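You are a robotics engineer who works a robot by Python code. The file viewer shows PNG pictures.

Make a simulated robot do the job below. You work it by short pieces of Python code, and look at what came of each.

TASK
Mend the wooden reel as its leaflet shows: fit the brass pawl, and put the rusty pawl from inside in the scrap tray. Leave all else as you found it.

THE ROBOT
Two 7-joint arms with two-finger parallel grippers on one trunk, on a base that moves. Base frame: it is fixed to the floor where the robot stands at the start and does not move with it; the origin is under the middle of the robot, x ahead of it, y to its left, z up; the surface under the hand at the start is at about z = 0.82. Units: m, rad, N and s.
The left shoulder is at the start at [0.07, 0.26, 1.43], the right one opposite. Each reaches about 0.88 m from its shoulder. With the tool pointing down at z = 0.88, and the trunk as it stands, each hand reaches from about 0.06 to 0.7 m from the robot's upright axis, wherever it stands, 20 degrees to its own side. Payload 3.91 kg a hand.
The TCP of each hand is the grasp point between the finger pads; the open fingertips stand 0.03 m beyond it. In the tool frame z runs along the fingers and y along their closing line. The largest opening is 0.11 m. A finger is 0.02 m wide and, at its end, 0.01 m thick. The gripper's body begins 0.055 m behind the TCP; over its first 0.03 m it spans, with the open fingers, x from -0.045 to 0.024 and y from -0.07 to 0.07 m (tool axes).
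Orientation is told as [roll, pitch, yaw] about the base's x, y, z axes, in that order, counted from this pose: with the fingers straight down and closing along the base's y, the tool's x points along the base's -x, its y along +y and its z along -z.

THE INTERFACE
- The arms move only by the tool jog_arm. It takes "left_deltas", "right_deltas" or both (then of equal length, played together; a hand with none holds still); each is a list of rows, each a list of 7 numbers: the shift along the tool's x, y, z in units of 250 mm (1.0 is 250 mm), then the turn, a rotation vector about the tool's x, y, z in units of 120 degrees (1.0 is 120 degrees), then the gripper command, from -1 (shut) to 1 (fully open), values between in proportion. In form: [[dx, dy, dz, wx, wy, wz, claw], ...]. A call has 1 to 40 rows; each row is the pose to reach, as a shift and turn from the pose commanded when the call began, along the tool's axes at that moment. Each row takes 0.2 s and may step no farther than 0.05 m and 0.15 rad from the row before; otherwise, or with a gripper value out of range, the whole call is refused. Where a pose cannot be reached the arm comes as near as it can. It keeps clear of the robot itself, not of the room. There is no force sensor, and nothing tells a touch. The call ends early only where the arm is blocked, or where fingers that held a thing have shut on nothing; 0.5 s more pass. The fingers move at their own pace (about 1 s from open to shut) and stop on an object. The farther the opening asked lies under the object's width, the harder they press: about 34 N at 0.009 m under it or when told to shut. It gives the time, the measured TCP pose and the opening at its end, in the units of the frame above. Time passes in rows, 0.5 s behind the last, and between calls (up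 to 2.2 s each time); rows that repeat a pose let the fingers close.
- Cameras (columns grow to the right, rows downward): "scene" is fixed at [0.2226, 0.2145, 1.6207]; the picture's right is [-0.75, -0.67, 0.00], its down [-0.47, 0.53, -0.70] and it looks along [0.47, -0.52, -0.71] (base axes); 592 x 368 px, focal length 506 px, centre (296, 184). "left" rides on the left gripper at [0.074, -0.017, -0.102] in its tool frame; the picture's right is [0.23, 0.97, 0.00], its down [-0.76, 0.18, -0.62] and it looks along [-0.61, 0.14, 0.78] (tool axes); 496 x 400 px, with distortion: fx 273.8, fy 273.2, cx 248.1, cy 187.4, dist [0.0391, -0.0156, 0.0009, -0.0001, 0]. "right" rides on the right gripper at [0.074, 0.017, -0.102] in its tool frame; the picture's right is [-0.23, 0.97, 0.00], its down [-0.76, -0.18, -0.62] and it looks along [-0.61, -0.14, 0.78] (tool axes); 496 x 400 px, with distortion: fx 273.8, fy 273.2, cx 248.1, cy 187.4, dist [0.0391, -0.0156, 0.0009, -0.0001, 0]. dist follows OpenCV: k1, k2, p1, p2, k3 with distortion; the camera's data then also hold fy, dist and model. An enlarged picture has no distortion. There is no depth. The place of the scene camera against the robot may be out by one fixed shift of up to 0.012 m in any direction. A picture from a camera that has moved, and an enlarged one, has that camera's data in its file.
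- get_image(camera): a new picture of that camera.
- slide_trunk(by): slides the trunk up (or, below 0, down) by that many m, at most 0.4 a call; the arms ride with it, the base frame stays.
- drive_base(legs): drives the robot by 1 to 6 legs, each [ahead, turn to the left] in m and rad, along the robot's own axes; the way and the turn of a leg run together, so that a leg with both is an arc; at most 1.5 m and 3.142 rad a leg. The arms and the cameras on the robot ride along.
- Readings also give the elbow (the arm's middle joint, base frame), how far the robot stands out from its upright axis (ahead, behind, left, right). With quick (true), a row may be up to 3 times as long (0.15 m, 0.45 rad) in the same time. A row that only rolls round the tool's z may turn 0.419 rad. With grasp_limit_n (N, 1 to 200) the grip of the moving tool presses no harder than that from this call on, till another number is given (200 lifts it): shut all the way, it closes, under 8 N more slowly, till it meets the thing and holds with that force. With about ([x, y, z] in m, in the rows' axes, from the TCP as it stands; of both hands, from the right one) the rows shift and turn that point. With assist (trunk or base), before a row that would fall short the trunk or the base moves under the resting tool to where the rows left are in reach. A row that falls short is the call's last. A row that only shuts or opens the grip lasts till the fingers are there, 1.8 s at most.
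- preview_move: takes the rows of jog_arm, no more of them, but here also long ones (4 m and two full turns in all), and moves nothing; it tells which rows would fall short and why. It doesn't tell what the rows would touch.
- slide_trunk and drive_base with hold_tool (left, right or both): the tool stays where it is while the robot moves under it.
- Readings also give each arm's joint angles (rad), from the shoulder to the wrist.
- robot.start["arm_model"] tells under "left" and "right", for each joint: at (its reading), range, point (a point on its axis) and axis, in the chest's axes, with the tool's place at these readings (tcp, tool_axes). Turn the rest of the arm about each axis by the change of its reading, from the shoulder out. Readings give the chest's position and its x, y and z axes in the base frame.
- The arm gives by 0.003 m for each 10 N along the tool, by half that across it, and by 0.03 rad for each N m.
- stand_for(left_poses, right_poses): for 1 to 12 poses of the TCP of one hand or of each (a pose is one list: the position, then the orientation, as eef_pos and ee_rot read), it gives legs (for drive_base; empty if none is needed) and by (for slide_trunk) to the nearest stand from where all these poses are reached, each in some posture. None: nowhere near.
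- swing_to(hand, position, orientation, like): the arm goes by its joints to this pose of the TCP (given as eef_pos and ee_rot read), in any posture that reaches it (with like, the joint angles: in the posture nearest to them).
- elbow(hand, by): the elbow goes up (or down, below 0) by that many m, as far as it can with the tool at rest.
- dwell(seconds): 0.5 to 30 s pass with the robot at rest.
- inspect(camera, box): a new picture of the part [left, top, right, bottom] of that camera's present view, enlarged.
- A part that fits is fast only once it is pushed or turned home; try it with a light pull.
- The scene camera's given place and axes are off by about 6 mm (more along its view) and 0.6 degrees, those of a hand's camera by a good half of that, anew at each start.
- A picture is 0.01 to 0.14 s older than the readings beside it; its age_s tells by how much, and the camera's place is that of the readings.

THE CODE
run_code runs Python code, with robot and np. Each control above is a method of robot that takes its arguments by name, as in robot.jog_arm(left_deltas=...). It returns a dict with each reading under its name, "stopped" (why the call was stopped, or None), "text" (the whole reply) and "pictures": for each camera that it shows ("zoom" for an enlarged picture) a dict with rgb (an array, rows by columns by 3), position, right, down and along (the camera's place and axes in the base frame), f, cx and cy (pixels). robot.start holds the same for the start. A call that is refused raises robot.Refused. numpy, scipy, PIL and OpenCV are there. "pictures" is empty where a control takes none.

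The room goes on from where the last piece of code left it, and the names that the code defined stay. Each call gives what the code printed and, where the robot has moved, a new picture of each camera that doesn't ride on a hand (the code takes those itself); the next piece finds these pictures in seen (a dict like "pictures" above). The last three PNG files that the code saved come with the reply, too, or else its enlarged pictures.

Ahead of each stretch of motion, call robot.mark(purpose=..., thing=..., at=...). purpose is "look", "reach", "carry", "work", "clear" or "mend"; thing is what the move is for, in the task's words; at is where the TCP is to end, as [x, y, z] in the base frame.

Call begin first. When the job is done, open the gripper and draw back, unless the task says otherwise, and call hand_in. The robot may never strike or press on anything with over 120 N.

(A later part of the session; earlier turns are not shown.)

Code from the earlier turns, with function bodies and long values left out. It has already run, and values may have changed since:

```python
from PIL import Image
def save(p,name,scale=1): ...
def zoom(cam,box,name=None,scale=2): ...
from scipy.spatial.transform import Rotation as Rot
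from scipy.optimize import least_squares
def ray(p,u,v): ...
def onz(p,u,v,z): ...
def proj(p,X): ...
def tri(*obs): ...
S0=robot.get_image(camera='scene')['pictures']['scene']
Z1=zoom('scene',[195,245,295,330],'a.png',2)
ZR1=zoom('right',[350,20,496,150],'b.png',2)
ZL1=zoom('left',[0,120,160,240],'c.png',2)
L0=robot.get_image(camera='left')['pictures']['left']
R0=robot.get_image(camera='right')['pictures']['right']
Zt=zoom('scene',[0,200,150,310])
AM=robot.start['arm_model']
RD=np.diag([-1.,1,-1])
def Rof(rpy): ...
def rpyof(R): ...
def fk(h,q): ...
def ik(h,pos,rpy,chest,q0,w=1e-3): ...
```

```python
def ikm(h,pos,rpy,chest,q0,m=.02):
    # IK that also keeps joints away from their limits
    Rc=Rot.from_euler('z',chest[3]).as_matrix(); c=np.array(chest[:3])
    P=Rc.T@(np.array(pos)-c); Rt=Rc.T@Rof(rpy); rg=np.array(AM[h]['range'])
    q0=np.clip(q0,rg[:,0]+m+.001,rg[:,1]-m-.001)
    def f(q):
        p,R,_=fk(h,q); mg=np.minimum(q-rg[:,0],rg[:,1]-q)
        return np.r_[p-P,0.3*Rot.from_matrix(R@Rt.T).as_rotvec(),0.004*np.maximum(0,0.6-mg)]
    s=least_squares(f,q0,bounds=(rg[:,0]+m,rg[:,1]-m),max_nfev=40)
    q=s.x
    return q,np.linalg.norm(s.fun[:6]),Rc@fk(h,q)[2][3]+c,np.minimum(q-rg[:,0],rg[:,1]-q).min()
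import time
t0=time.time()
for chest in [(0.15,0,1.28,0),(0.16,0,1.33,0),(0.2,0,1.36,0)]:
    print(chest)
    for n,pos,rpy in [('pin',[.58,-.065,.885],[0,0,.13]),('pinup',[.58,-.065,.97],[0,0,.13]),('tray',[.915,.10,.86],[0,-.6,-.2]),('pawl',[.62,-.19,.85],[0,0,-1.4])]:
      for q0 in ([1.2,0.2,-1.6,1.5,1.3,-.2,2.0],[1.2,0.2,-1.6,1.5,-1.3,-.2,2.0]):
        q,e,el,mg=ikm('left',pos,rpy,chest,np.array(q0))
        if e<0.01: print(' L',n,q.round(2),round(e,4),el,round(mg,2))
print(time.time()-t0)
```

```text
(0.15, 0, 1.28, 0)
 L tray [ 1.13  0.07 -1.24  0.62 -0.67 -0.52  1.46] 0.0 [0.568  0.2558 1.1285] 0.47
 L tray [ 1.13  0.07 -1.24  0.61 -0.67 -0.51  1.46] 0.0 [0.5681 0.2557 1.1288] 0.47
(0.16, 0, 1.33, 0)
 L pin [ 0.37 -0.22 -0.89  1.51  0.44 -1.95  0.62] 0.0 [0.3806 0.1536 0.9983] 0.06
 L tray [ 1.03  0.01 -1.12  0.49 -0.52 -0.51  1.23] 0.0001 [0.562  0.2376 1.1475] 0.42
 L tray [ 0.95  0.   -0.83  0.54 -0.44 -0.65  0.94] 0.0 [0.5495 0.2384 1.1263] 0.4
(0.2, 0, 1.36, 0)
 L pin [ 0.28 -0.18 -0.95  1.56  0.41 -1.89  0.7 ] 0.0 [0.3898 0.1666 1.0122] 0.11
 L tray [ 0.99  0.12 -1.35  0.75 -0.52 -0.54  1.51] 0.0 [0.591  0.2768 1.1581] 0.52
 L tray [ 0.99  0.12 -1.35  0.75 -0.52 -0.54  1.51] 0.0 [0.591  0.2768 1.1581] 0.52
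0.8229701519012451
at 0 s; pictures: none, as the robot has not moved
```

```python
def fkb(h,Q):
    m=AM[h]; n=len(Q); R=np.tile(np.eye(3),(n,1,1)); t=np.zeros((n,3)); P=[];A=[]
    for i in range(7):
        p=np.array(m['point'][i]); a=np.array(m['axis'][i]); a=a/np.linalg.norm(a)
        P.append(R@p+t); A.append(R@a)
        th=(Q[:,i]-m['at'][i])[:,None,None]; K=np.array([[0,-a[2],a[1]],[a[2],0,-a[0]],[-a[1],a[0],0]])
        Ri=np.eye(3)+np.sin(th)*K+(1-np.cos(th))*(K@K)
        t=t+np.einsum('nij,nj->ni',R,p-Ri@p); R=R@Ri
    return R@np.array(m['tcp'])+t,R@np.array(m['tool_axes']).T,np.stack(P,1),np.stack(A,1)
rng=np.random.default_rng(0)
def ikall(h,pos,rpy,chest,n=40,it=22):
    Rc=Rot.from_euler('z',chest[3]).as_matrix(); c=np.array(chest[:3])
    Pt=Rc.T@(np.array(pos)-c); Rt=Rc.T@Rof(rpy); rg=np.array(AM[h]['range'])
    s=np.linspace(-.15,1.35,n)[:,None]
    Q=np.array([.4,-.15,-.4,1.3,0,-1.7,.4])*(1-s)+np.array([1.28,.5,-1.6,1.3,-1.2,-.2,2.3])*s
    p,R,P,A=fkb(h,Q)
    for k in range(it):
        p,R,P,A=fkb(h,Q)
        e=np.concatenate([Pt-p,0.3*np.cross(R[:,:,2],Rt[:,2])],1)
        z=R[:,:,2]; Ap=A-(A*z[:,None]).sum(2,keepdims=True)*z[:,None]
        J=np.concatenate([np.cross(A,p[:,None]-P),0.3*Ap],2).transpose(0,2,1)
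        dq=(J.transpose(0,2,1)@np.linalg.solve(J@J.transpose(0,2,1)+2e-4*np.eye(6),e[...,None]))[...,0]
        Q=Q+dq/np.maximum(1,np.abs(dq).max(1,keepdims=True)/.3)
    p,R,P,A=fkb(h,Q)
    ang=np.arctan2((np.cross(R[:,:,0],Rt[:,0])*A[:,6]).sum(1),R[:,:,0]@Rt[:,0])
    Q[:,6]=(Q[:,6]+ang+np.pi)%(2*np.pi)-np.pi
    err=np.linalg.norm(Pt-p,axis=1)+.3*np.linalg.norm(R[:,:,2]-Rt[:,2],axis=1)
    mg=np.minimum(Q-rg[:,0],rg[:,1]-Q); mg[err>.002]=-9
    return Q,mg,P[:,3]@Rc.T+c
def best(h,pos,rpy,chest,j7=True):
    Q,mg,el=ikall(h,pos,rpy,chest); m=(mg if j7 else mg[:,:6]).min(1); i=m.argmax(); return round(float(m[i]),2)
t0=time.time()
for z in (1.43,1.36):
 for x in (0.1,0.15,0.2):
  for hd in (-.2,0,.2,.4):
    ch=(x,x*hd/2,z,hd); out=[]
    for h in ('left','right'):
        tr=([.91,.10,.865],[0,-.7,-.2]) if h=='left' else ([.92,.035,.865],[0,-.7,.4])
        out.append([best(h,[.61,-.06,.93],[0,0,0],ch,False),best(h,[.61,-.06,1.02],[0,0,0],ch,False),best(h,[.58,-.065,.885],[0,0,.13],ch),best(h,[.58,-.065,.96],[0,0,.13],ch),best(h,[.62,-.19,.85],[0,0,-1.4],ch),best(h,*tr,ch)])
    print(np.round(ch,2),out)
print(time.time()-t0)
```

```text
[ 0.1  -0.01  1.43 -0.2 ] [[0.35, 0.23, 0.25, 0.13, -9.0, -9.0], [0.15, 0.2, 0.21, 0.23, 0.35, -9.0]]
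[0.1  0.   1.43 0.  ] [[0.13, 0.18, 0.14, 0.13, -9.0, -9.0], [0.36, 0.23, 0.41, 0.25, 0.54, -9.0]]
[0.1  0.01 1.43 0.2 ] [[-0.12, -0.13, -0.11, -0.09, -9.0, -9.0], [0.39, 0.25, 0.33, 0.15, 0.61, -9.0]]
[0.1  0.02 1.43 0.4 ] [[-9.0, -0.37, -9.0, -0.34, -9.0, -9.0], [0.44, 0.26, 0.28, 0.06, 0.68, -9.0]]
[ 0.15 -0.02  1.43 -0.2 ] [[0.33, 0.21, 0.29, 0.12, 0.07, 0.55], [0.23, 0.2, 0.26, 0.26, 0.45, -9.0]]
[0.15 0.   1.43 0.  ] [[0.19, 0.2, 0.2, 0.13, -9.0, -9.0], [0.33, 0.21, 0.31, 0.13, 0.53, -9.0]]
[0.15 0.02 1.43 0.2 ] [[-0.06, -0.08, -0.03, -0.04, -9.0, -9.0], [0.36, 0.22, 0.26, 0.02, 0.6, -9.0]]
[0.15 0.03 1.43 0.4 ] [[-0.33, -0.28, -0.34, -0.23, -9.0, -9.0], [0.42, 0.24, 0.26, 0.01, 0.69, 0.64]]
[ 0.2  -0.02  1.43 -0.2 ] [[0.3, 0.18, 0.28, 0.23, 0.13, 0.83], [0.25, 0.17, 0.28, 0.13, 0.47, -9.0]]
[0.2  0.   1.43 0.  ] [[0.21, 0.17, 0.19, 0.11, -0.24, 0.41], [0.3, 0.18, 0.27, 0.03, 0.53, -9.0]]
[0.2  0.02 1.43 0.2 ] [[-0.01, -0.04, 0.03, 0.01, -9.0, -9.0], [0.33, 0.18, 0.26, 0.01, 0.6, 0.5]]
[0.2  0.04 1.43 0.4 ] [[-0.21, -0.22, -0.18, -0.16, -9.0, -9.0], [0.39, 0.19, 0.28, 0.06, 0.69, 0.9]]
[ 0.1  -0.01  1.36 -0.2 ] [[0.26, 0.15, 0.15, 0.08, 0.06, 0.53], [0.19, 0.15, 0.23, 0.2, 0.38, -9.0]]
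[0.1  0.   1.36 0.  ] [[0.17, 0.15, 0.14, 0.03, -9.0, -9.0], [0.26, 0.15, 0.27, 0.13, 0.42, -9.0]]
[0.1  0.01 1.36 0.2 ] [[-0.12, -0.15, -0.09, -0.11, -9.0, -9.0], [0.28, 0.15, 0.16, -0.01, 0.47, -9.0]]
[0.1  0.02 1.36 0.4 ] [[-0.43, -0.37, -0.36, -0.31, -9.0, -9.0], [0.3, 0.15, 0.07, -0.11, 0.56, 0.62]]
[ 0.15 -0.02  1.36 -0.2 ] [[0.23, 0.13, 0.11, 0.18, 0.1, 0.84], [0.22, 0.13, 0.26, 0.13, 0.37, -9.0]]
[0.15 0.   1.36 0.  ] [[0.21, 0.13, 0.13, 0.05, -0.18, 0.38], [0.23, 0.13, 0.14, -0.02, 0.41, -9.0]]
[0.15 0.02 1.36 0.2 ] [[-0.07, -0.06, -0.04, -0.05, -9.0, -9.0], [0.25, 0.13, 0.04, -0.05, 0.47, 0.49]]
[0.15 0.03 1.36 0.4 ] [[-0.28, -0.31, -0.23, -0.24, -9.0, -9.0], [0.27, 0.13, 0.03, 0.08, 0.58, 0.91]]
[ 0.2  -0.02  1.36 -0.2 ] [[0.2, 0.11, 0.24, 0.15, 0.14, 0.95], [0.2, 0.11, 0.14, -0.02, 0.35, -9.0]]
[0.2  0.   1.36 0.  ] [[0.2, 0.11, 0.12, 0.15, -0.1, 0.59], [0.2, 0.11, 0.05, -0.02, 0.39, 0.16]]
[0.2  0.02 1.36 0.2 ] [[-0.03, -0.04, 0.02, -0.03, -9.0, 0.06], [0.21, 0.1, 0.03, 0.14, 0.46, 0.66]]
[0.2  0.04 1.36 0.4 ] [[-0.21, -0.27, -0.16, -0.19, -9.0, -9.0], [0.23, 0.07, 0.04, 0.11, 0.47, 1.01]]
2.249016523361206
at 0 s; pictures: none, as the robot has not moved
```

```python
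Zl=zoom('scene',[470,20,580,170],'a.png',2)
print(onz(S0,497,150,0),onz(S0,508,133,0),onz(S0,25,42,0))
Zb=zoom('scene',[195,158,270,220],'b.png',2)
zoom('left',[300,0,496,300],'c.png',2);
```

```text
[ 0.7206 -1.8022  0.    ] [ 0.7382 -1.9587  0.    ] [ 3.3868 -0.7865  0.    ]
at 0 s; pictures: a.png, b.png, c.png
```

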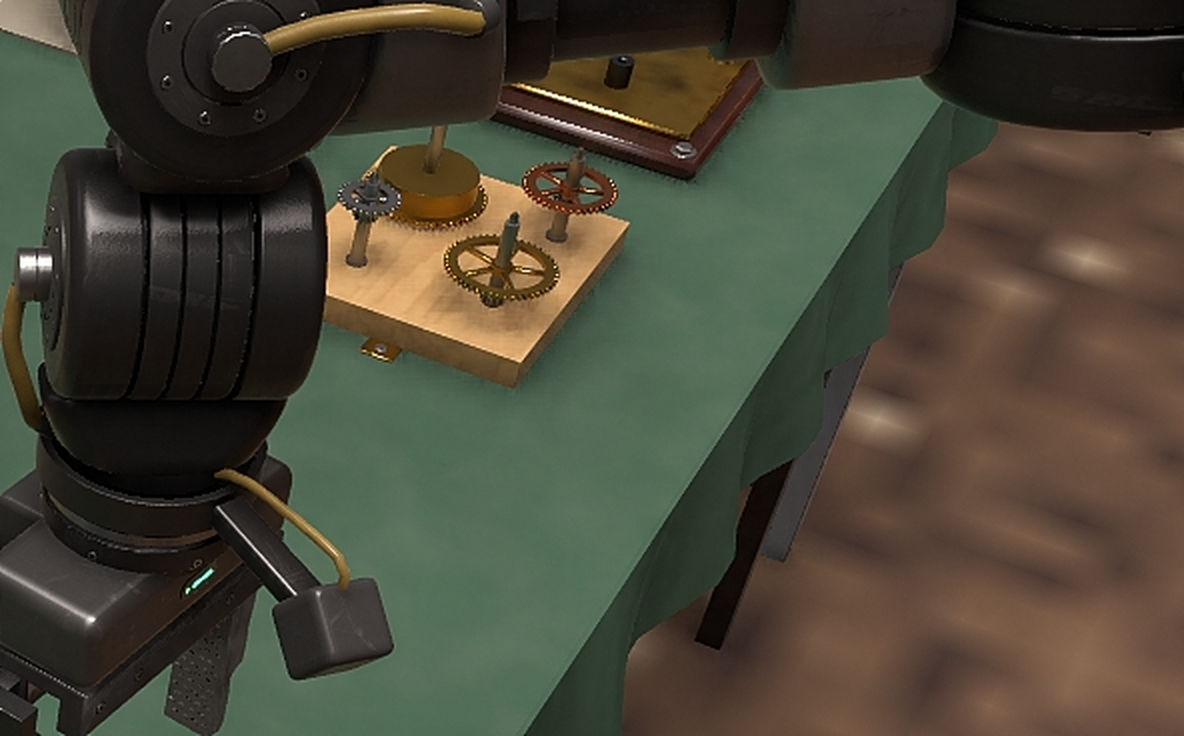

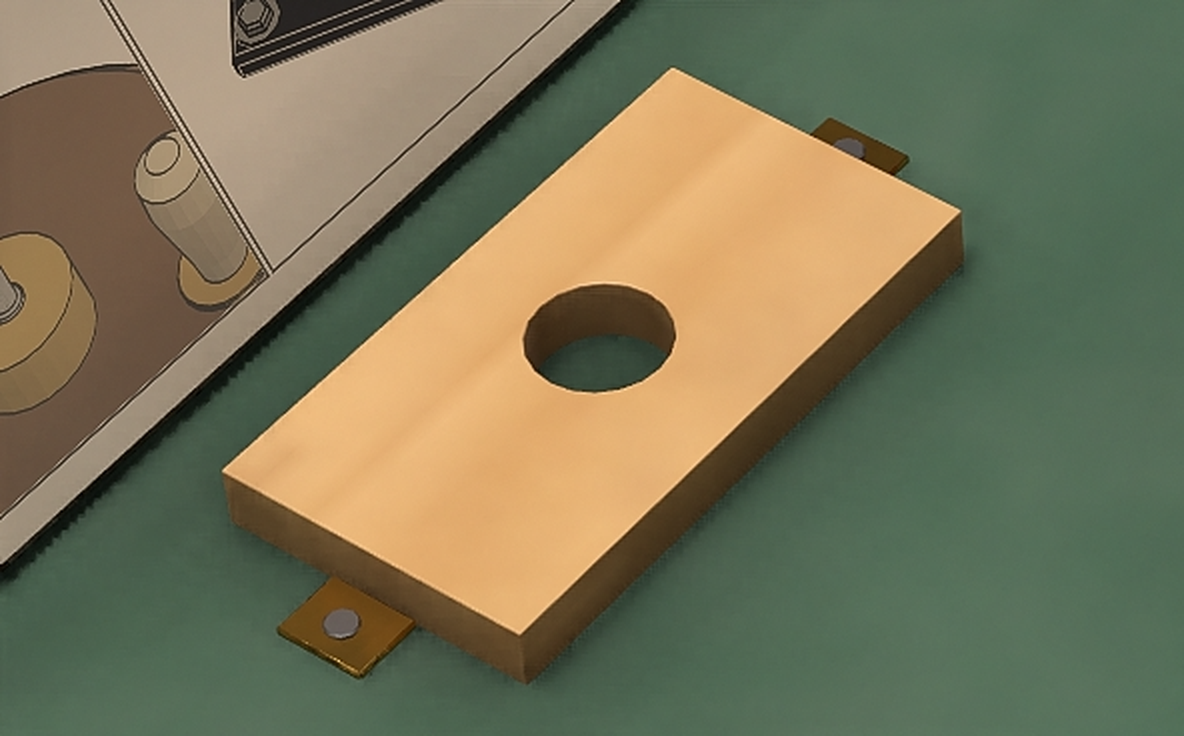

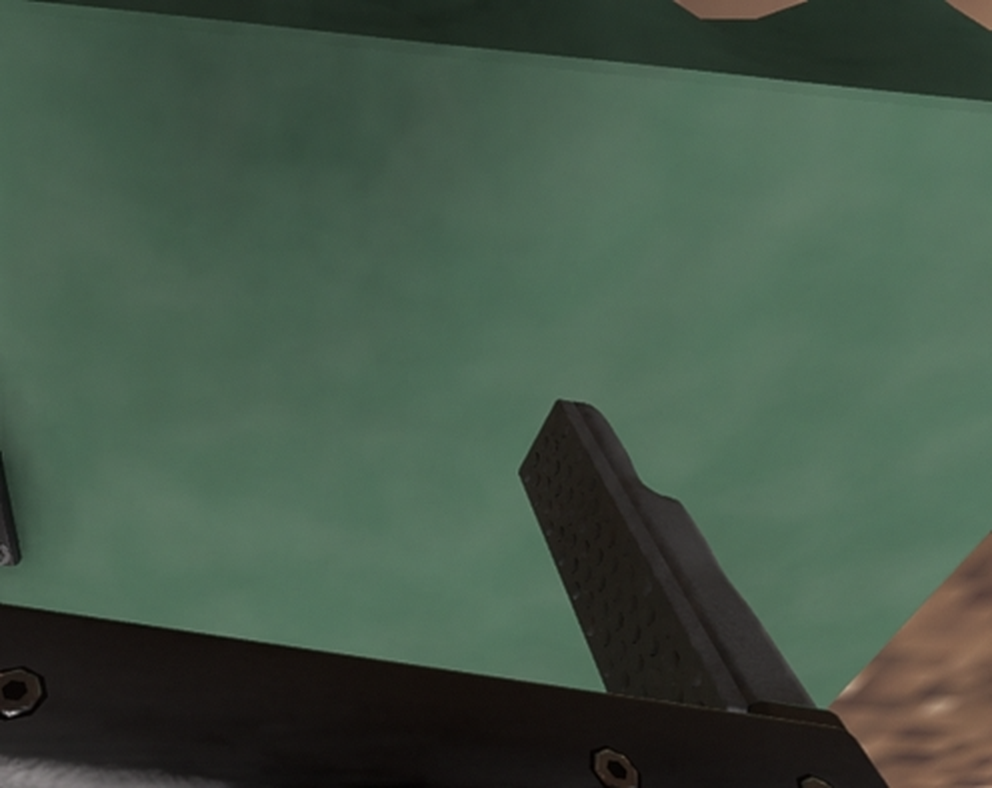

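```python
a=onz(Zb,5/2,575/2,.815); b=onz(Zb,625/2,0,.815); hc=onz(Zb,600/2,338/2,.835)
d=(b-a)/np.linalg.norm(b-a); print('hole',hc,'to leaflet',np.cross(d,hc-a)[2],'dia',np.linalg.norm(onz(Zb,524/2,343/2,.835)-onz(Zb,676/2,333/2,.835)))
robot.mark(purpose='reach',thing='wooden reel',at=[0.77,-0.06,1.034])
r=robot.drive_base(legs=[[0.15,0.42]])
print(r['text'])
```

```text
hole [ 0.8377 -0.2692  0.835 ] to leaflet -0.06722323149522791 dia 0.027763448308184033
time: 2.3
left_eef_pos: [0.5146, 0.3, 0.9768]
left_ee_rot: [0.0, 0.0, 0.416]
left_width: 0.11
left_joint angles: [0.209, -0.086, -0.405, 1.766, 0.01, -1.993, 0.403]
left_elbow: [0.2192, 0.301, 1.071]
right_eef_pos: [0.7711, -0.0635, 1.0331]
right_ee_rot: [-0.002, 0.001, 0.415]
right_width: 0.1102
right_joint angles: [1.276, 0.721, -1.517, 1.484, -1.408, -0.206, 2.309]
right_elbow: [0.6771, -0.2669, 1.3411]
trunk travel left (down, up): [-0.94, 0.0]
robot x, y, heading: [0.1469, 0.0324, 0.411]
stands out: [0.605, 0.284, 0.323, 0.559]
chest position: [0.1447, 0.0291, 1.4301]
chest axes: [[0.9152, 0.4031, 0.001], [-0.4031, 0.9152, 0.0005], [-0.0007, -0.0008, 1.0]]
at 2 s; pictures: scene
```

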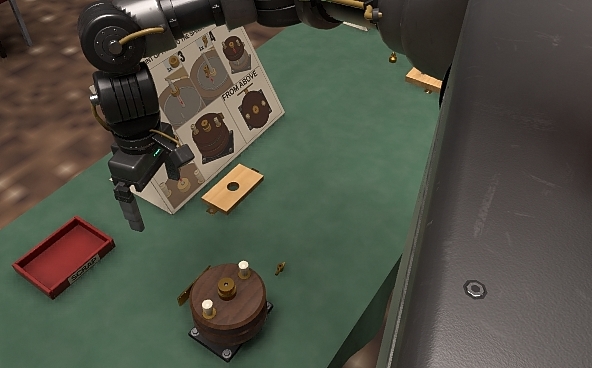

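```python
last=r
Z2=zoom('scene',[170,250,290,368],'a.png',2.5)
Z2f=zoom('scene',[100,170,180,240],'b.png',2)
rr=robot.get_image(camera='right'); R1=rr['pictures']['right']; save(R1,'c.png',2); print(rr['text']); print({k:(v if k!='rgb' else v.shape) for k,v in R1.items()})
```

```text
taken
{'position': array([ 0.6964, -0.077 ,  1.1366]), 'right': array([-0.1837,  0.9829,  0.0009]), 'down': array([0.7689, 0.1431, 0.6231]), 'along': array([ 0.6123,  0.1152, -0.7821]), 'f': 273.8, 'cx': 248.1, 'cy': 187.4, 'fy': 273.2, 'dist': array([ 0.0391, -0.0156,  0.0009, -0.0001,  0.    ]), 'model': 'radial', 'age_s': 0.041, 'rgb': (400, 496, 3)}
at 2 s; pictures: a.png, b.png, c.png
```

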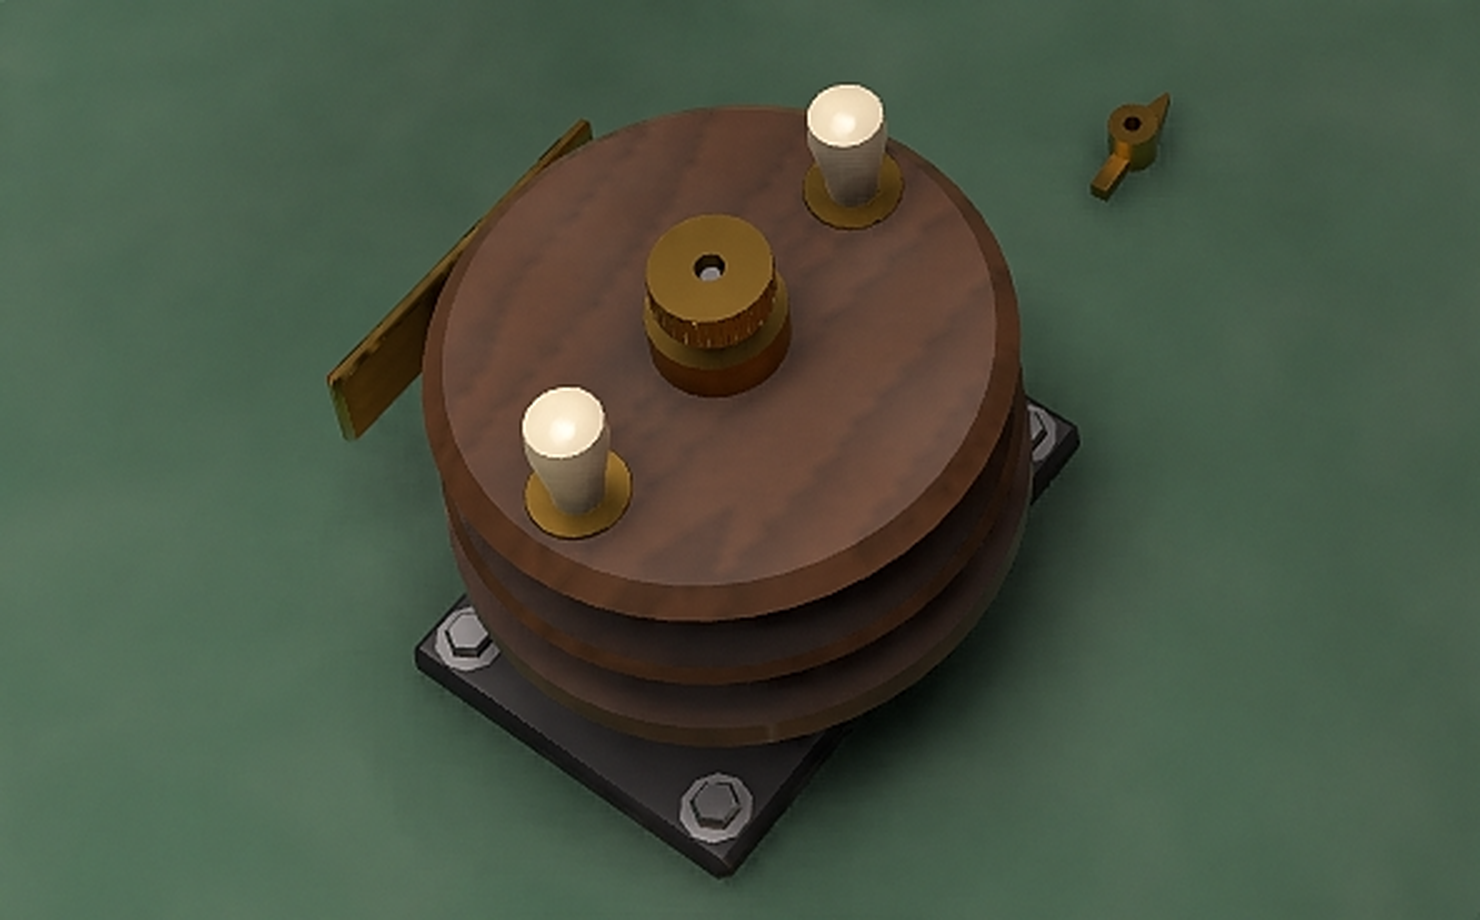

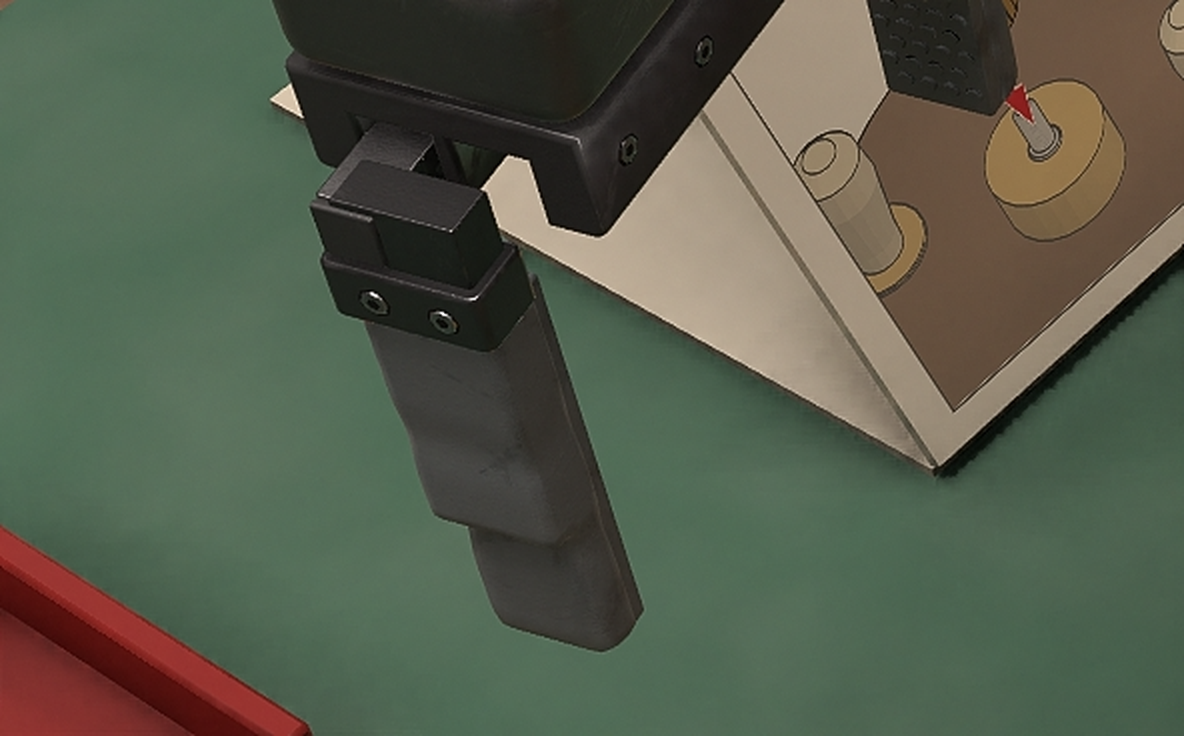

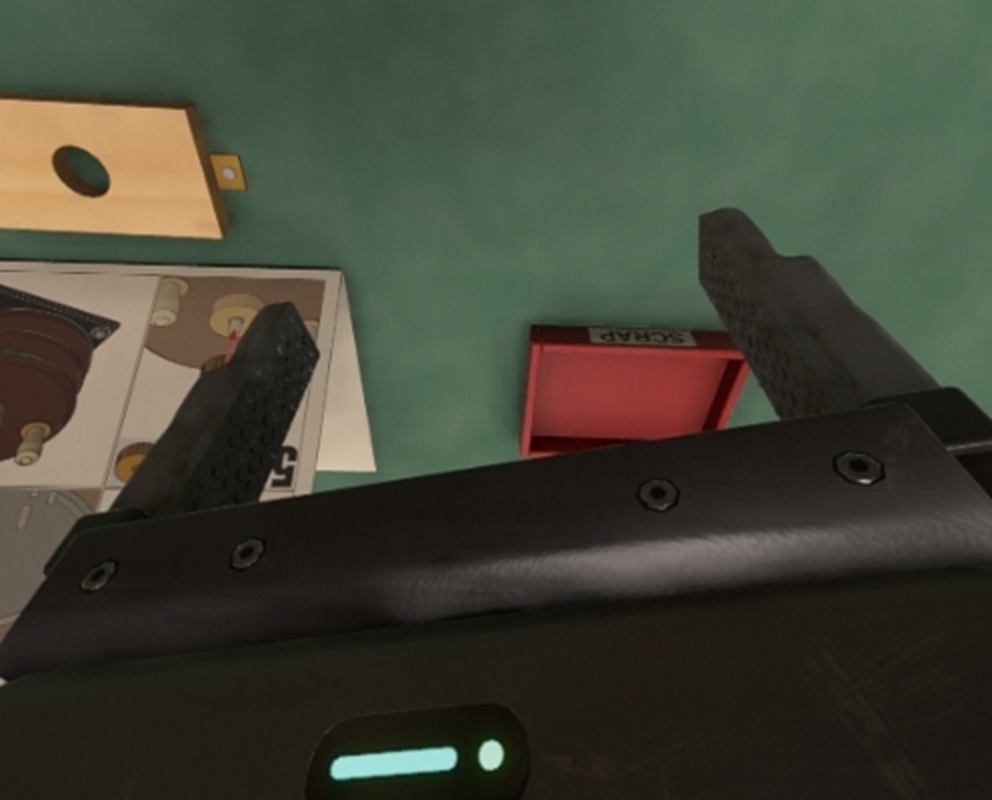

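```python
ZR2=zoom('right',[10,30,190,150],'a.png',2.5)
ZR2t=zoom('right',[250,145,385,240],'b.png',2.5)
Fa=zoom('right',[105,135,185,215]); Fb=zoom('right',[325,90,405,170])
Image.fromarray(np.hstack([Fa['rgb'],Fb['rgb']])).resize((1984,2*Fa['rgb'].shape[0]),Image.LANCZOS).point(lambda v:min(255,int(255*(v/255)**.6))).save('c.png')
read1=last
```

```text
at 2 s; pictures: a.png, b.png, c.png
```

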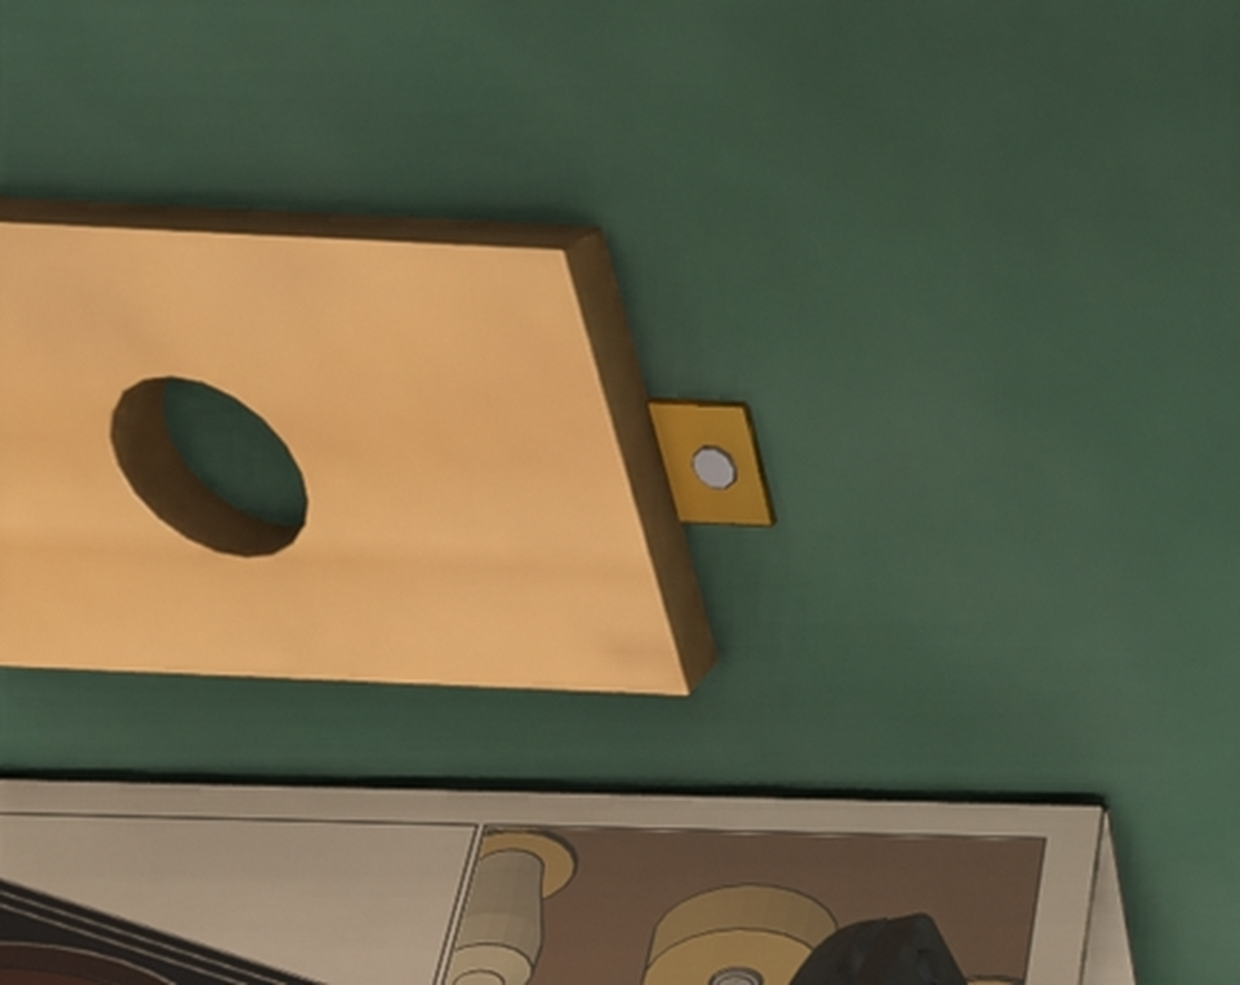

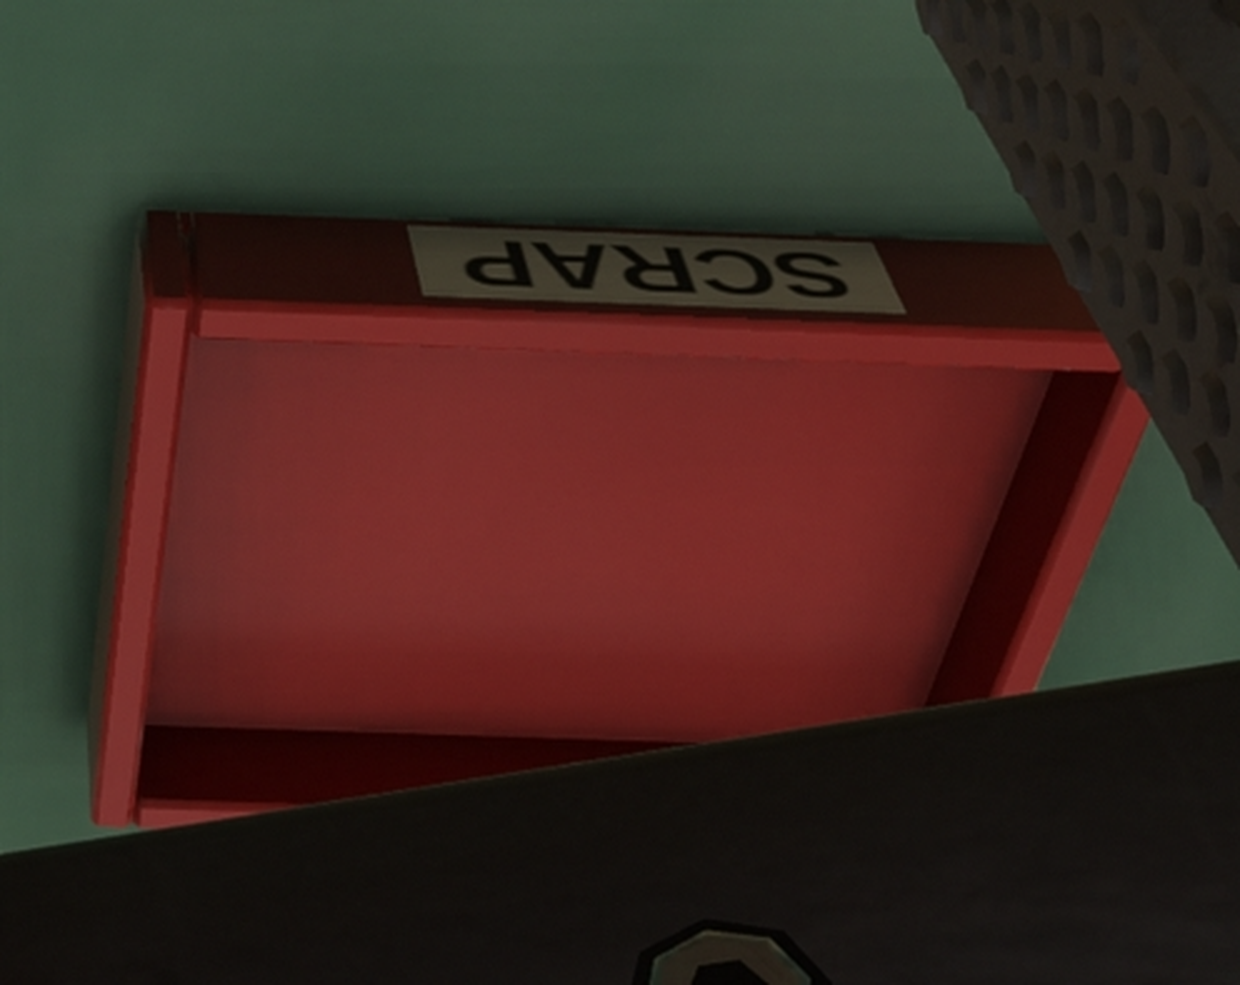

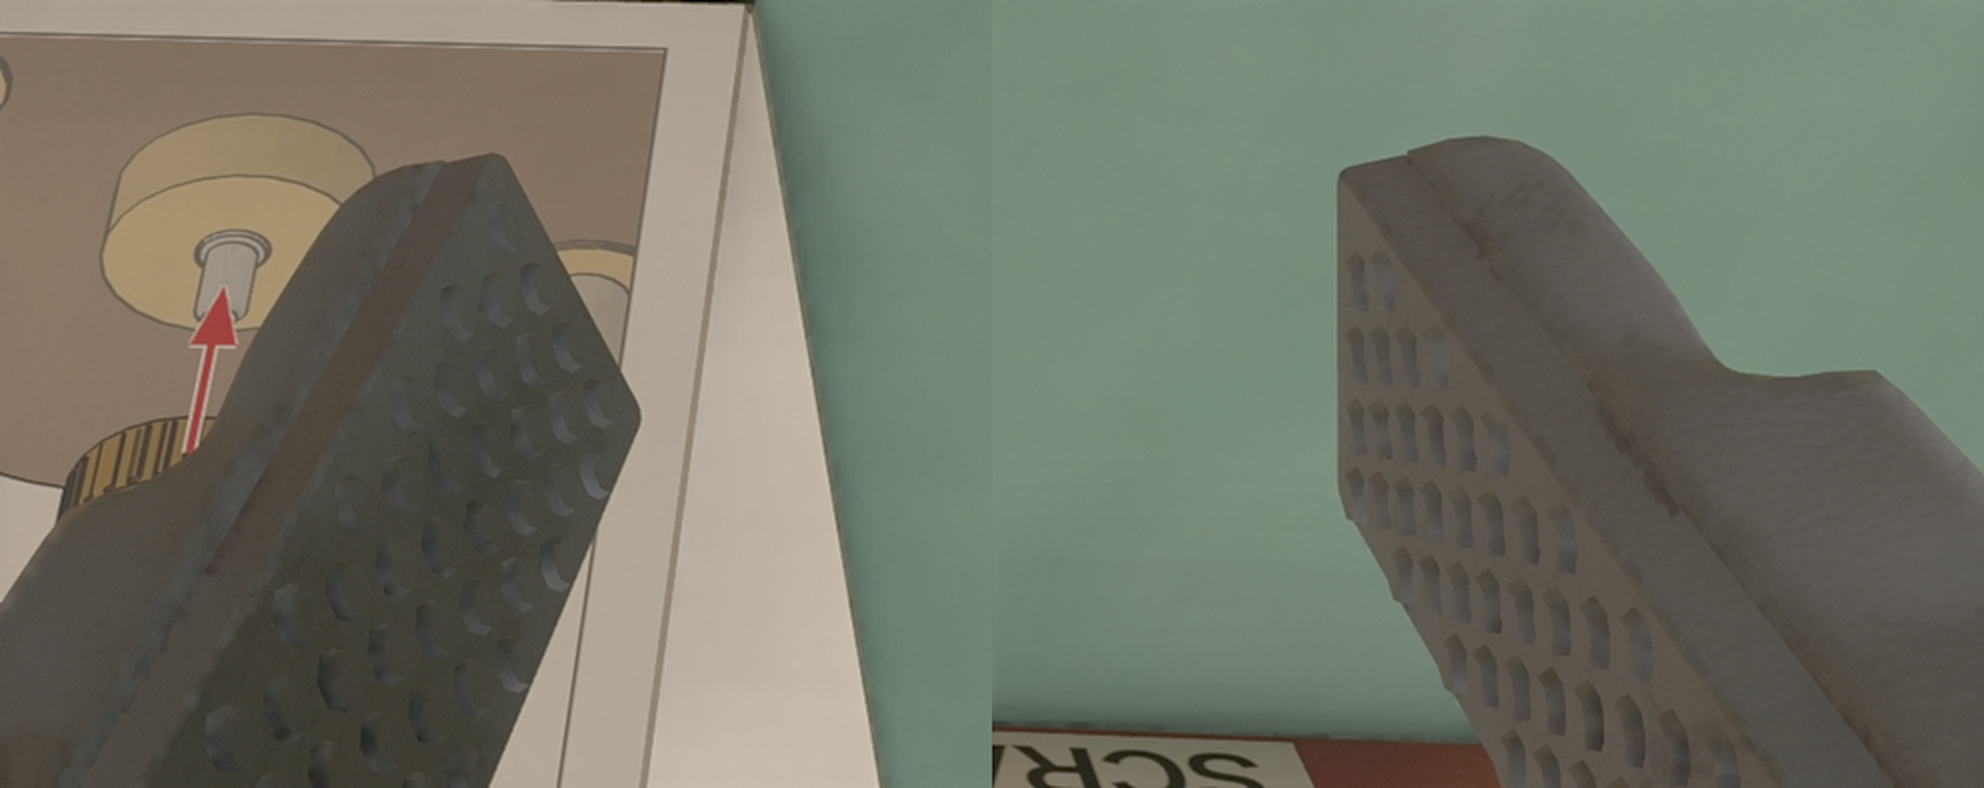

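```python
def camR(p): return np.array([p['right'],p['down'],p['along']]).T
for rd,p in ((robot.start,R0),(read1,R1)):
    Rt=Rof(rd['right_ee_rot']); print(Rt.T@(p['position']-np.array(rd['right_eef_pos']))); print((Rt.T@camR(p)).T)
Rt=Rof(read1['right_ee_rot'])
CN=np.array([0.0743,0.0172,-0.1023]); RCN=Rot.from_matrix(Rt.T@camR(R1)).as_matrix()
def nrm(p,u,v,s=1):
    u=(u+.5)/s-.5; v=(v+.5)/s-.5
    o,d=ray(p,u+.5,v+.5) if p.get('dist') is None else ray(p,u,v)
    c=np.linalg.solve(camR(p),d); return c[:2]/c[2]
FING=[(nrm(Fa,500,150,2),1,-.0551),(nrm(Fa,643,413,2),-1,-.0551),(nrm(Fb,347,170,2),1,.0551),(nrm(Fb,346,500,2),-1,.0551)]
for n,sx,y in FING:
    d=RCN@np.r_[n,1]; print(CN+d*(y-CN[1])/d[1], CN+d*(.03-CN[2])/d[2])
print(tri((Zb,522/2,635/2),(ZR2,565/2.5,250/2.5)),tri((Zb,222/2,471/2),(ZR2,689/2.5,694/2.5)),tri((Zb,341/2,623/2),(ZR2,714/2.5,468/2.5)),tri((Zt,775/2,312/2),(ZR2t,147/2.5,211/2.5)),sep='\n')
```

```text
[ 0.0748  0.0179 -0.1026]
[[-0.2282  0.9736 -0.0009]
 [-0.7618 -0.1792 -0.6225]
 [-0.6063 -0.1414  0.7826]]
[ 0.0739  0.0176 -0.1035]
[[-0.2282  0.9735 -0.0031]
 [-0.7607 -0.1803 -0.6235]
 [-0.6076 -0.1399  0.7818]]
[ 0.0108 -0.0551  0.029 ] [ 0.0103 -0.0556  0.03  ]
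[-0.0081 -0.0551  0.0292] [-0.0087 -0.0556  0.03  ]
[0.0086 0.0551 0.0322] [0.0097 0.0545 0.03  ]
[-0.0114  0.0551  0.0327] [-0.0097  0.0543  0.03  ]
(array([ 0.7923, -0.2119,  0.8387]), [0.0035, 0.0035])
(array([ 0.8594, -0.2023,  0.8398]), [0.0036, 0.0036])
(array([ 0.8256, -0.1987,  0.8277]), [0.0039, 0.0039])
(array([ 0.905 , -0.0113,  0.8108]), [0.003, 0.003])
at 2 s; pictures: none, as the robot has not moved
```

```python
from scipy.spatial.transform import Slerp
CMD={'p':np.array([0.7712,-0.0632,1.0336]),'e':np.array([0,0,0.415]),'w':0.11}
LOG=[]
def claw(w): return float(np.clip(2*w/0.11-1,-1,1))
def rows_of(poses):
    P0=CMD['p'];Rc=Rof(CMD['e']);out=[]
    for p,e,w in poses:
        out.append([*(Rc.T@(p-P0)/.25),*(Rot.from_matrix(Rc.T@Rof(e)).as_rotvec()/np.radians(120)),claw(w)])
    return [[float(x) for x in r] for r in out]
def seg(a,p=None,e=None,w=None,v=.035,om=.13,n=None,ease=True):
    p0,e0,w0=a; p=p0 if p is None else np.array(p,float); e=e0 if e is None else np.array(e,float); w=w0 if w is None else w
    k=1.3 if ease else 1
    if n is None: n=int(max(1,np.ceil(k*np.linalg.norm(p-p0)/v),np.ceil(k*np.linalg.norm(e-e0)/om)))
    t=np.arange(1,n+1)/n; s=t-0.3*np.sin(2*np.pi*t)/(2*np.pi) if ease else t
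    return [(p0+(p-p0)*x,e0+(e-e0)*x,w0+(w-w0)*y) for x,y in zip(s,t)]
def here(): return (CMD['p'].copy(),CMD['e'].copy(),CMD['w'])
def path(*segs):
    a=here();out=[]
    for s in segs: out+=seg(a,**s); a=out[-1]
    return out
def run(poses,quiet=False,**kw):
    global last
    for i in range(0,len(poses),40):
        ch=poses[i:i+40]
        r=robot.jog_arm(right_deltas=rows_of(ch),**kw); last=r
        CMD['p'],CMD['e'],CMD['w']=ch[-1][0].copy(),ch[-1][1].copy(),ch[-1][2]
        LOG.append((here(),{k:v for k,v in r.items() if k!='pictures'}))
        if r['stopped']: print('STOPPED',r['text']); raise RuntimeError('stopped')
    if not quiet: show()
    return r
def show():
    r=last
    print('pos',r['right_eef_pos'],'rot',r['right_ee_rot'],'w',r['right_width'],'| err mm',((np.array(r['right_eef_pos'])-CMD['p'])*1e3).round(1),'q',r['right_joint angles'],'chest z',r['chest position'][2])
def prev(poses): print(robot.preview_move(right_deltas=rows_of(poses))['text'])
ps=path(dict(p=[0.608,-0.062,1.0],e=[0,0,0.0],w=0.04))
prev(ps)
robot.mark(purpose='reach',thing='nut of the wooden reel',at=[0.608,-0.062,1.0])
r=run(ps); print(r['text'], r['pictures'].keys())
R2=robot.get_image(camera='right')['pictures']['right']; save(R2,'a.png',2); read2=last
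```

```text
right hand would fall short: row 6, 7 (row 6: joint 5, 7 at its end (1 is at the shoulder); short by 0.024 m and 0.052 rad; another posture of the arm reaches the last pose; with assist the robot looks for a place from which the rows are in reach)
pos [0.6483, -0.0644, 1.0068] rot [0.007, 0.002, 0.108] w 0.0495 | err mm [40.3 -2.4  6.8] q [1.114, 0.775, -1.482, 1.943, -1.457, -0.386, 3.009] chest z 1.4306
time: 3.9
left_eef_pos: [0.5151, 0.3001, 0.9769]
left_ee_rot: [0.0, 0.0, 0.416]
left_width: 0.11
left_joint angles: [0.209, -0.086, -0.405, 1.766, 0.01, -1.991, 0.403]
left_elbow: [0.2214, 0.2955, 1.0691]
right_eef_pos: [0.6483, -0.0644, 1.0068]
right_ee_rot: [0.007, 0.002, 0.108]
right_width: 0.0495
right_joint angles: [1.114, 0.775, -1.482, 1.943, -1.457, -0.386, 3.009]
right_elbow: [0.6541, -0.2956, 1.3036]
right hand out of reach, approached as far as the arm can: row 6 (row 6: joint 5, 7 at its end (1 is at the shoulder); short by 0.024 m and 0.07 rad)
right joints allow a turn about the tool's z of: [0.0, -6.109]
trunk travel left (down, up): [-0.94, 0.0]
robot x, y, heading: [0.1469, 0.0324, 0.411]
stands out: [0.512, 0.284, 0.323, 0.572]
chest position: [0.1472, 0.0298, 1.4306]
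chest axes: [[0.9151, 0.4031, 0.0001], [-0.4031, 0.9151, 0.0006], [0.0002, -0.0006, 1.0]] dict_keys([])
at 4 s; pictures: scene, a.png
```

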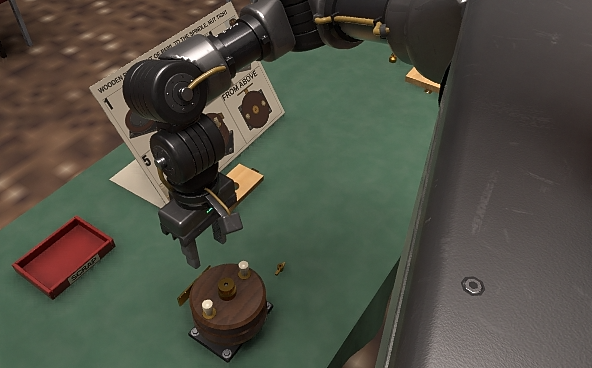

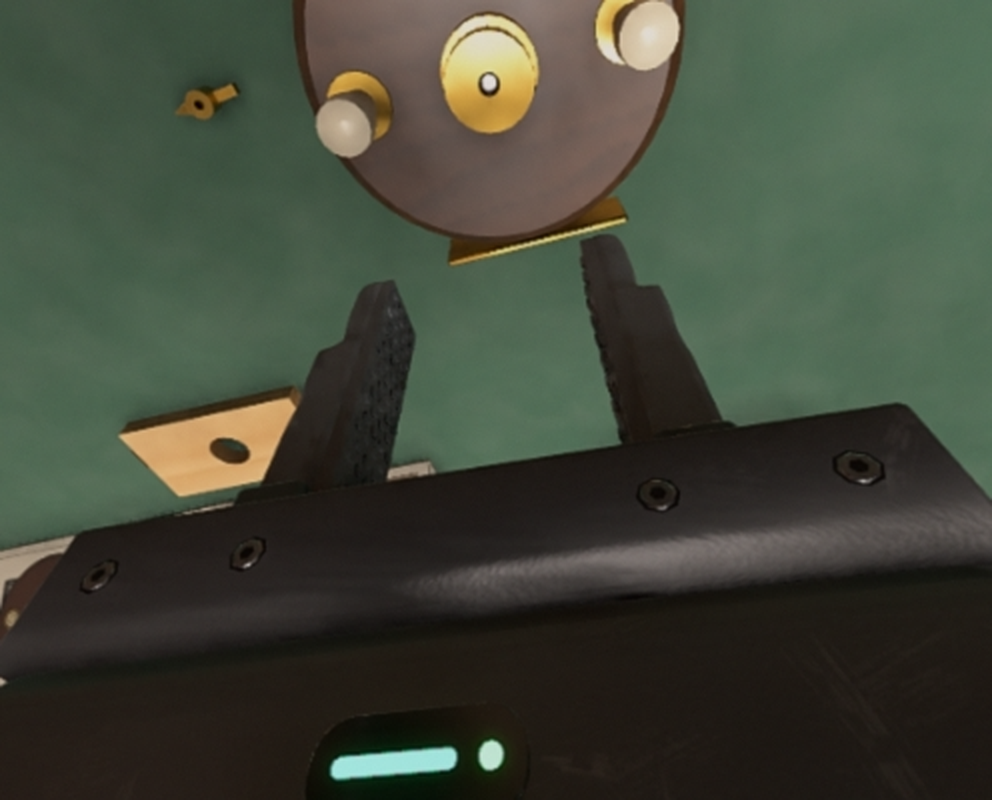

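```python
CMD['p']=np.array(last['right_eef_pos']);CMD['e']=np.array(last['right_ee_rot']);CMD['w']=0.05
def run(poses,quiet=False,check=True,**kw):
    global last
    for i in range(0,len(poses),40):
        ch=poses[i:i+40]; rows=rows_of(ch)
        if check:
            t=robot.preview_move(right_deltas=rows)['text']
            if 'fall short' in t and 'no row' not in t.lower(): raise RuntimeError('preview: '+t)
        r=robot.jog_arm(right_deltas=rows,**kw); last=r
        CMD['p'],CMD['e'],CMD['w']=ch[-1][0].copy(),ch[-1][1].copy(),ch[-1][2]
        LOG.append((here(),{k:v for k,v in r.items() if k!='pictures'}))
        if r['stopped'] or 'out of reach' in r['text']: print('STOPPED',r['text']); raise RuntimeError('stopped')
    if not quiet: show()
    return r
ZR3=zoom('right',[75,0,225,110],'a.png',2.5)
ZR3b=zoom('right',[205,0,355,140],'b.png',2.5)
ZR3c=zoom('right',[50,130,220,260],'c.png',2.5)
CH=(0.146,0.0295,1.43,0.415)
for pos,yaw in (([.608,-.062,1.0],.3),([.608,-.062,.945],.3),([.58,-.066,.885],.13),([.58,-.066,.92],.13)):
    Q,mg,el=ikall('right',pos,[0,0,yaw],CH,n=14); print(pos); print(np.c_[Q,mg.min(1),el[:,2]].round(2)[mg[:,:6].min(1)>-.15])
```

```text
[0.608, -0.062, 1.0]
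[[ 0.02  0.11 -0.11  2.11  0.21 -2.13  0.04 -0.12  1.05]
 [ 0.02  0.09 -0.08  2.11  0.17 -2.13  0.05 -0.12  1.05]
 [ 0.02  0.04 -0.02  2.11  0.08 -2.13  0.07 -0.12  1.05]
 [ 0.02 -0.05  0.1   2.11 -0.1  -2.13  0.1  -0.12  1.05]
 [ 0.06 -0.22  0.33  2.11 -0.44 -2.14  0.17 -0.13  1.06]
 [ 0.96  0.74 -1.33  2.05 -1.61 -0.47  2.95 -0.14  1.27]
 [ 1.07  0.75 -1.5   2.06 -1.49 -0.45  2.96 -0.03  1.29]
 [ 1.15  0.75 -1.62  2.07 -1.41 -0.43  2.97  0.03  1.31]
 [ 1.21  0.75 -1.72  2.07 -1.34 -0.42  2.98  0.02  1.32]
 [ 1.27  0.74 -1.8   2.07 -1.29 -0.41  2.99  0.01  1.33]
 [ 1.31  0.73 -1.88  2.08 -1.23 -0.4   3.    0.01  1.34]
 [ 1.35  0.72 -1.94  2.08 -1.19 -0.39  3.   -0.    1.35]]
[0.608, -0.062, 0.945]
[[-0.03  0.09 -0.1   1.98  0.23 -1.95  0.    0.06  1.05]
 [-0.04  0.07 -0.07  1.98  0.18 -1.95  0.02  0.06  1.05]
 [-0.04  0.03 -0.01  1.98  0.08 -1.94  0.06  0.06  1.05]
 [-0.03 -0.05  0.1   1.98 -0.12 -1.95  0.12  0.06  1.05]
 [ 0.   -0.19  0.32  1.97 -0.49 -1.96  0.25  0.05  1.06]
 [ 0.86  0.72 -1.36  1.9  -1.46 -0.58  2.77  0.    1.24]
 [ 0.96  0.73 -1.52  1.91 -1.36 -0.54  2.79  0.11  1.26]
 [ 1.04  0.73 -1.64  1.92 -1.28 -0.51  2.81  0.18  1.28]
 [ 1.1   0.72 -1.74  1.93 -1.22 -0.49  2.83  0.17  1.29]
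 [ 1.15  0.71 -1.83  1.93 -1.17 -0.48  2.84  0.16  1.3 ]
 [ 1.2   0.7  -1.9   1.93 -1.12 -0.46  2.86  0.15  1.31]
 [ 1.24  0.69 -1.96  1.94 -1.08 -0.45  2.87  0.13  1.32]]
[0.58, -0.066, 0.885]
[[-0.13  0.06 -0.1   1.88  0.25 -1.75  0.15  0.26  1.05]
 [-0.13  0.04 -0.08  1.88  0.18 -1.75  0.18  0.26  1.05]
 [-0.14  0.02 -0.03  1.89  0.07 -1.75  0.24  0.26  1.05]
 [-0.14 -0.03  0.07  1.88 -0.13 -1.75  0.34  0.26  1.05]
 [-0.11 -0.13  0.26  1.87 -0.54 -1.76  0.54  0.25  1.05]
 [ 0.58  0.67 -1.13  1.78 -1.44 -0.76  2.74  0.03  1.18]
 [ 0.73  0.7  -1.39  1.8  -1.29 -0.69  2.79  0.18  1.2 ]
 [ 0.83  0.71 -1.56  1.81 -1.2  -0.64  2.83  0.17  1.22]
 [ 0.9   0.7  -1.68  1.82 -1.13 -0.61  2.86  0.14  1.24]
 [ 0.96  0.69 -1.77  1.83 -1.08 -0.59  2.89  0.11  1.25]
 [ 1.01  0.68 -1.86  1.83 -1.03 -0.57  2.91  0.09  1.26]
 [ 1.06  0.67 -1.93  1.84 -0.99 -0.56  2.93  0.07  1.27]
 [ 1.09  0.66 -1.99  1.84 -0.95 -0.54  2.95  0.05  1.27]]
[0.58, -0.066, 0.92]
[[-0.12  0.08 -0.12  1.99  0.23 -1.86  0.19  0.14  1.05]
 [-0.12  0.06 -0.09  1.99  0.18 -1.86  0.21  0.14  1.05]
 [-0.12  0.03 -0.04  1.99  0.08 -1.86  0.25  0.14  1.05]
 [-0.12 -0.04  0.07  1.99 -0.11 -1.86  0.32  0.14  1.05]
 [-0.09 -0.17  0.28  1.98 -0.49 -1.88  0.46  0.13  1.05]
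 [ 0.64  0.68 -1.14  1.89 -1.57 -0.71  2.91 -0.1   1.19]
 [ 0.8   0.72 -1.4   1.91 -1.4  -0.65  2.94  0.06  1.22]
 [ 0.9   0.72 -1.56  1.92 -1.3  -0.61  2.97  0.04  1.24]
 [ 0.97  0.72 -1.68  1.93 -1.23 -0.59  2.99  0.01  1.26]
 [ 1.03  0.71 -1.77  1.94 -1.17 -0.57  3.   -0.    1.27]
 [ 1.08  0.7  -1.85  1.94 -1.12 -0.55  3.02 -0.02  1.28]
 [ 1.13  0.69 -1.92  1.94 -1.07 -0.54  3.03 -0.03  1.29]
 [ 1.16  0.68 -1.99  1.95 -1.03 -0.53  3.05 -0.05  1.29]]
at 4 s; pictures: a.png, b.png, c.png
```

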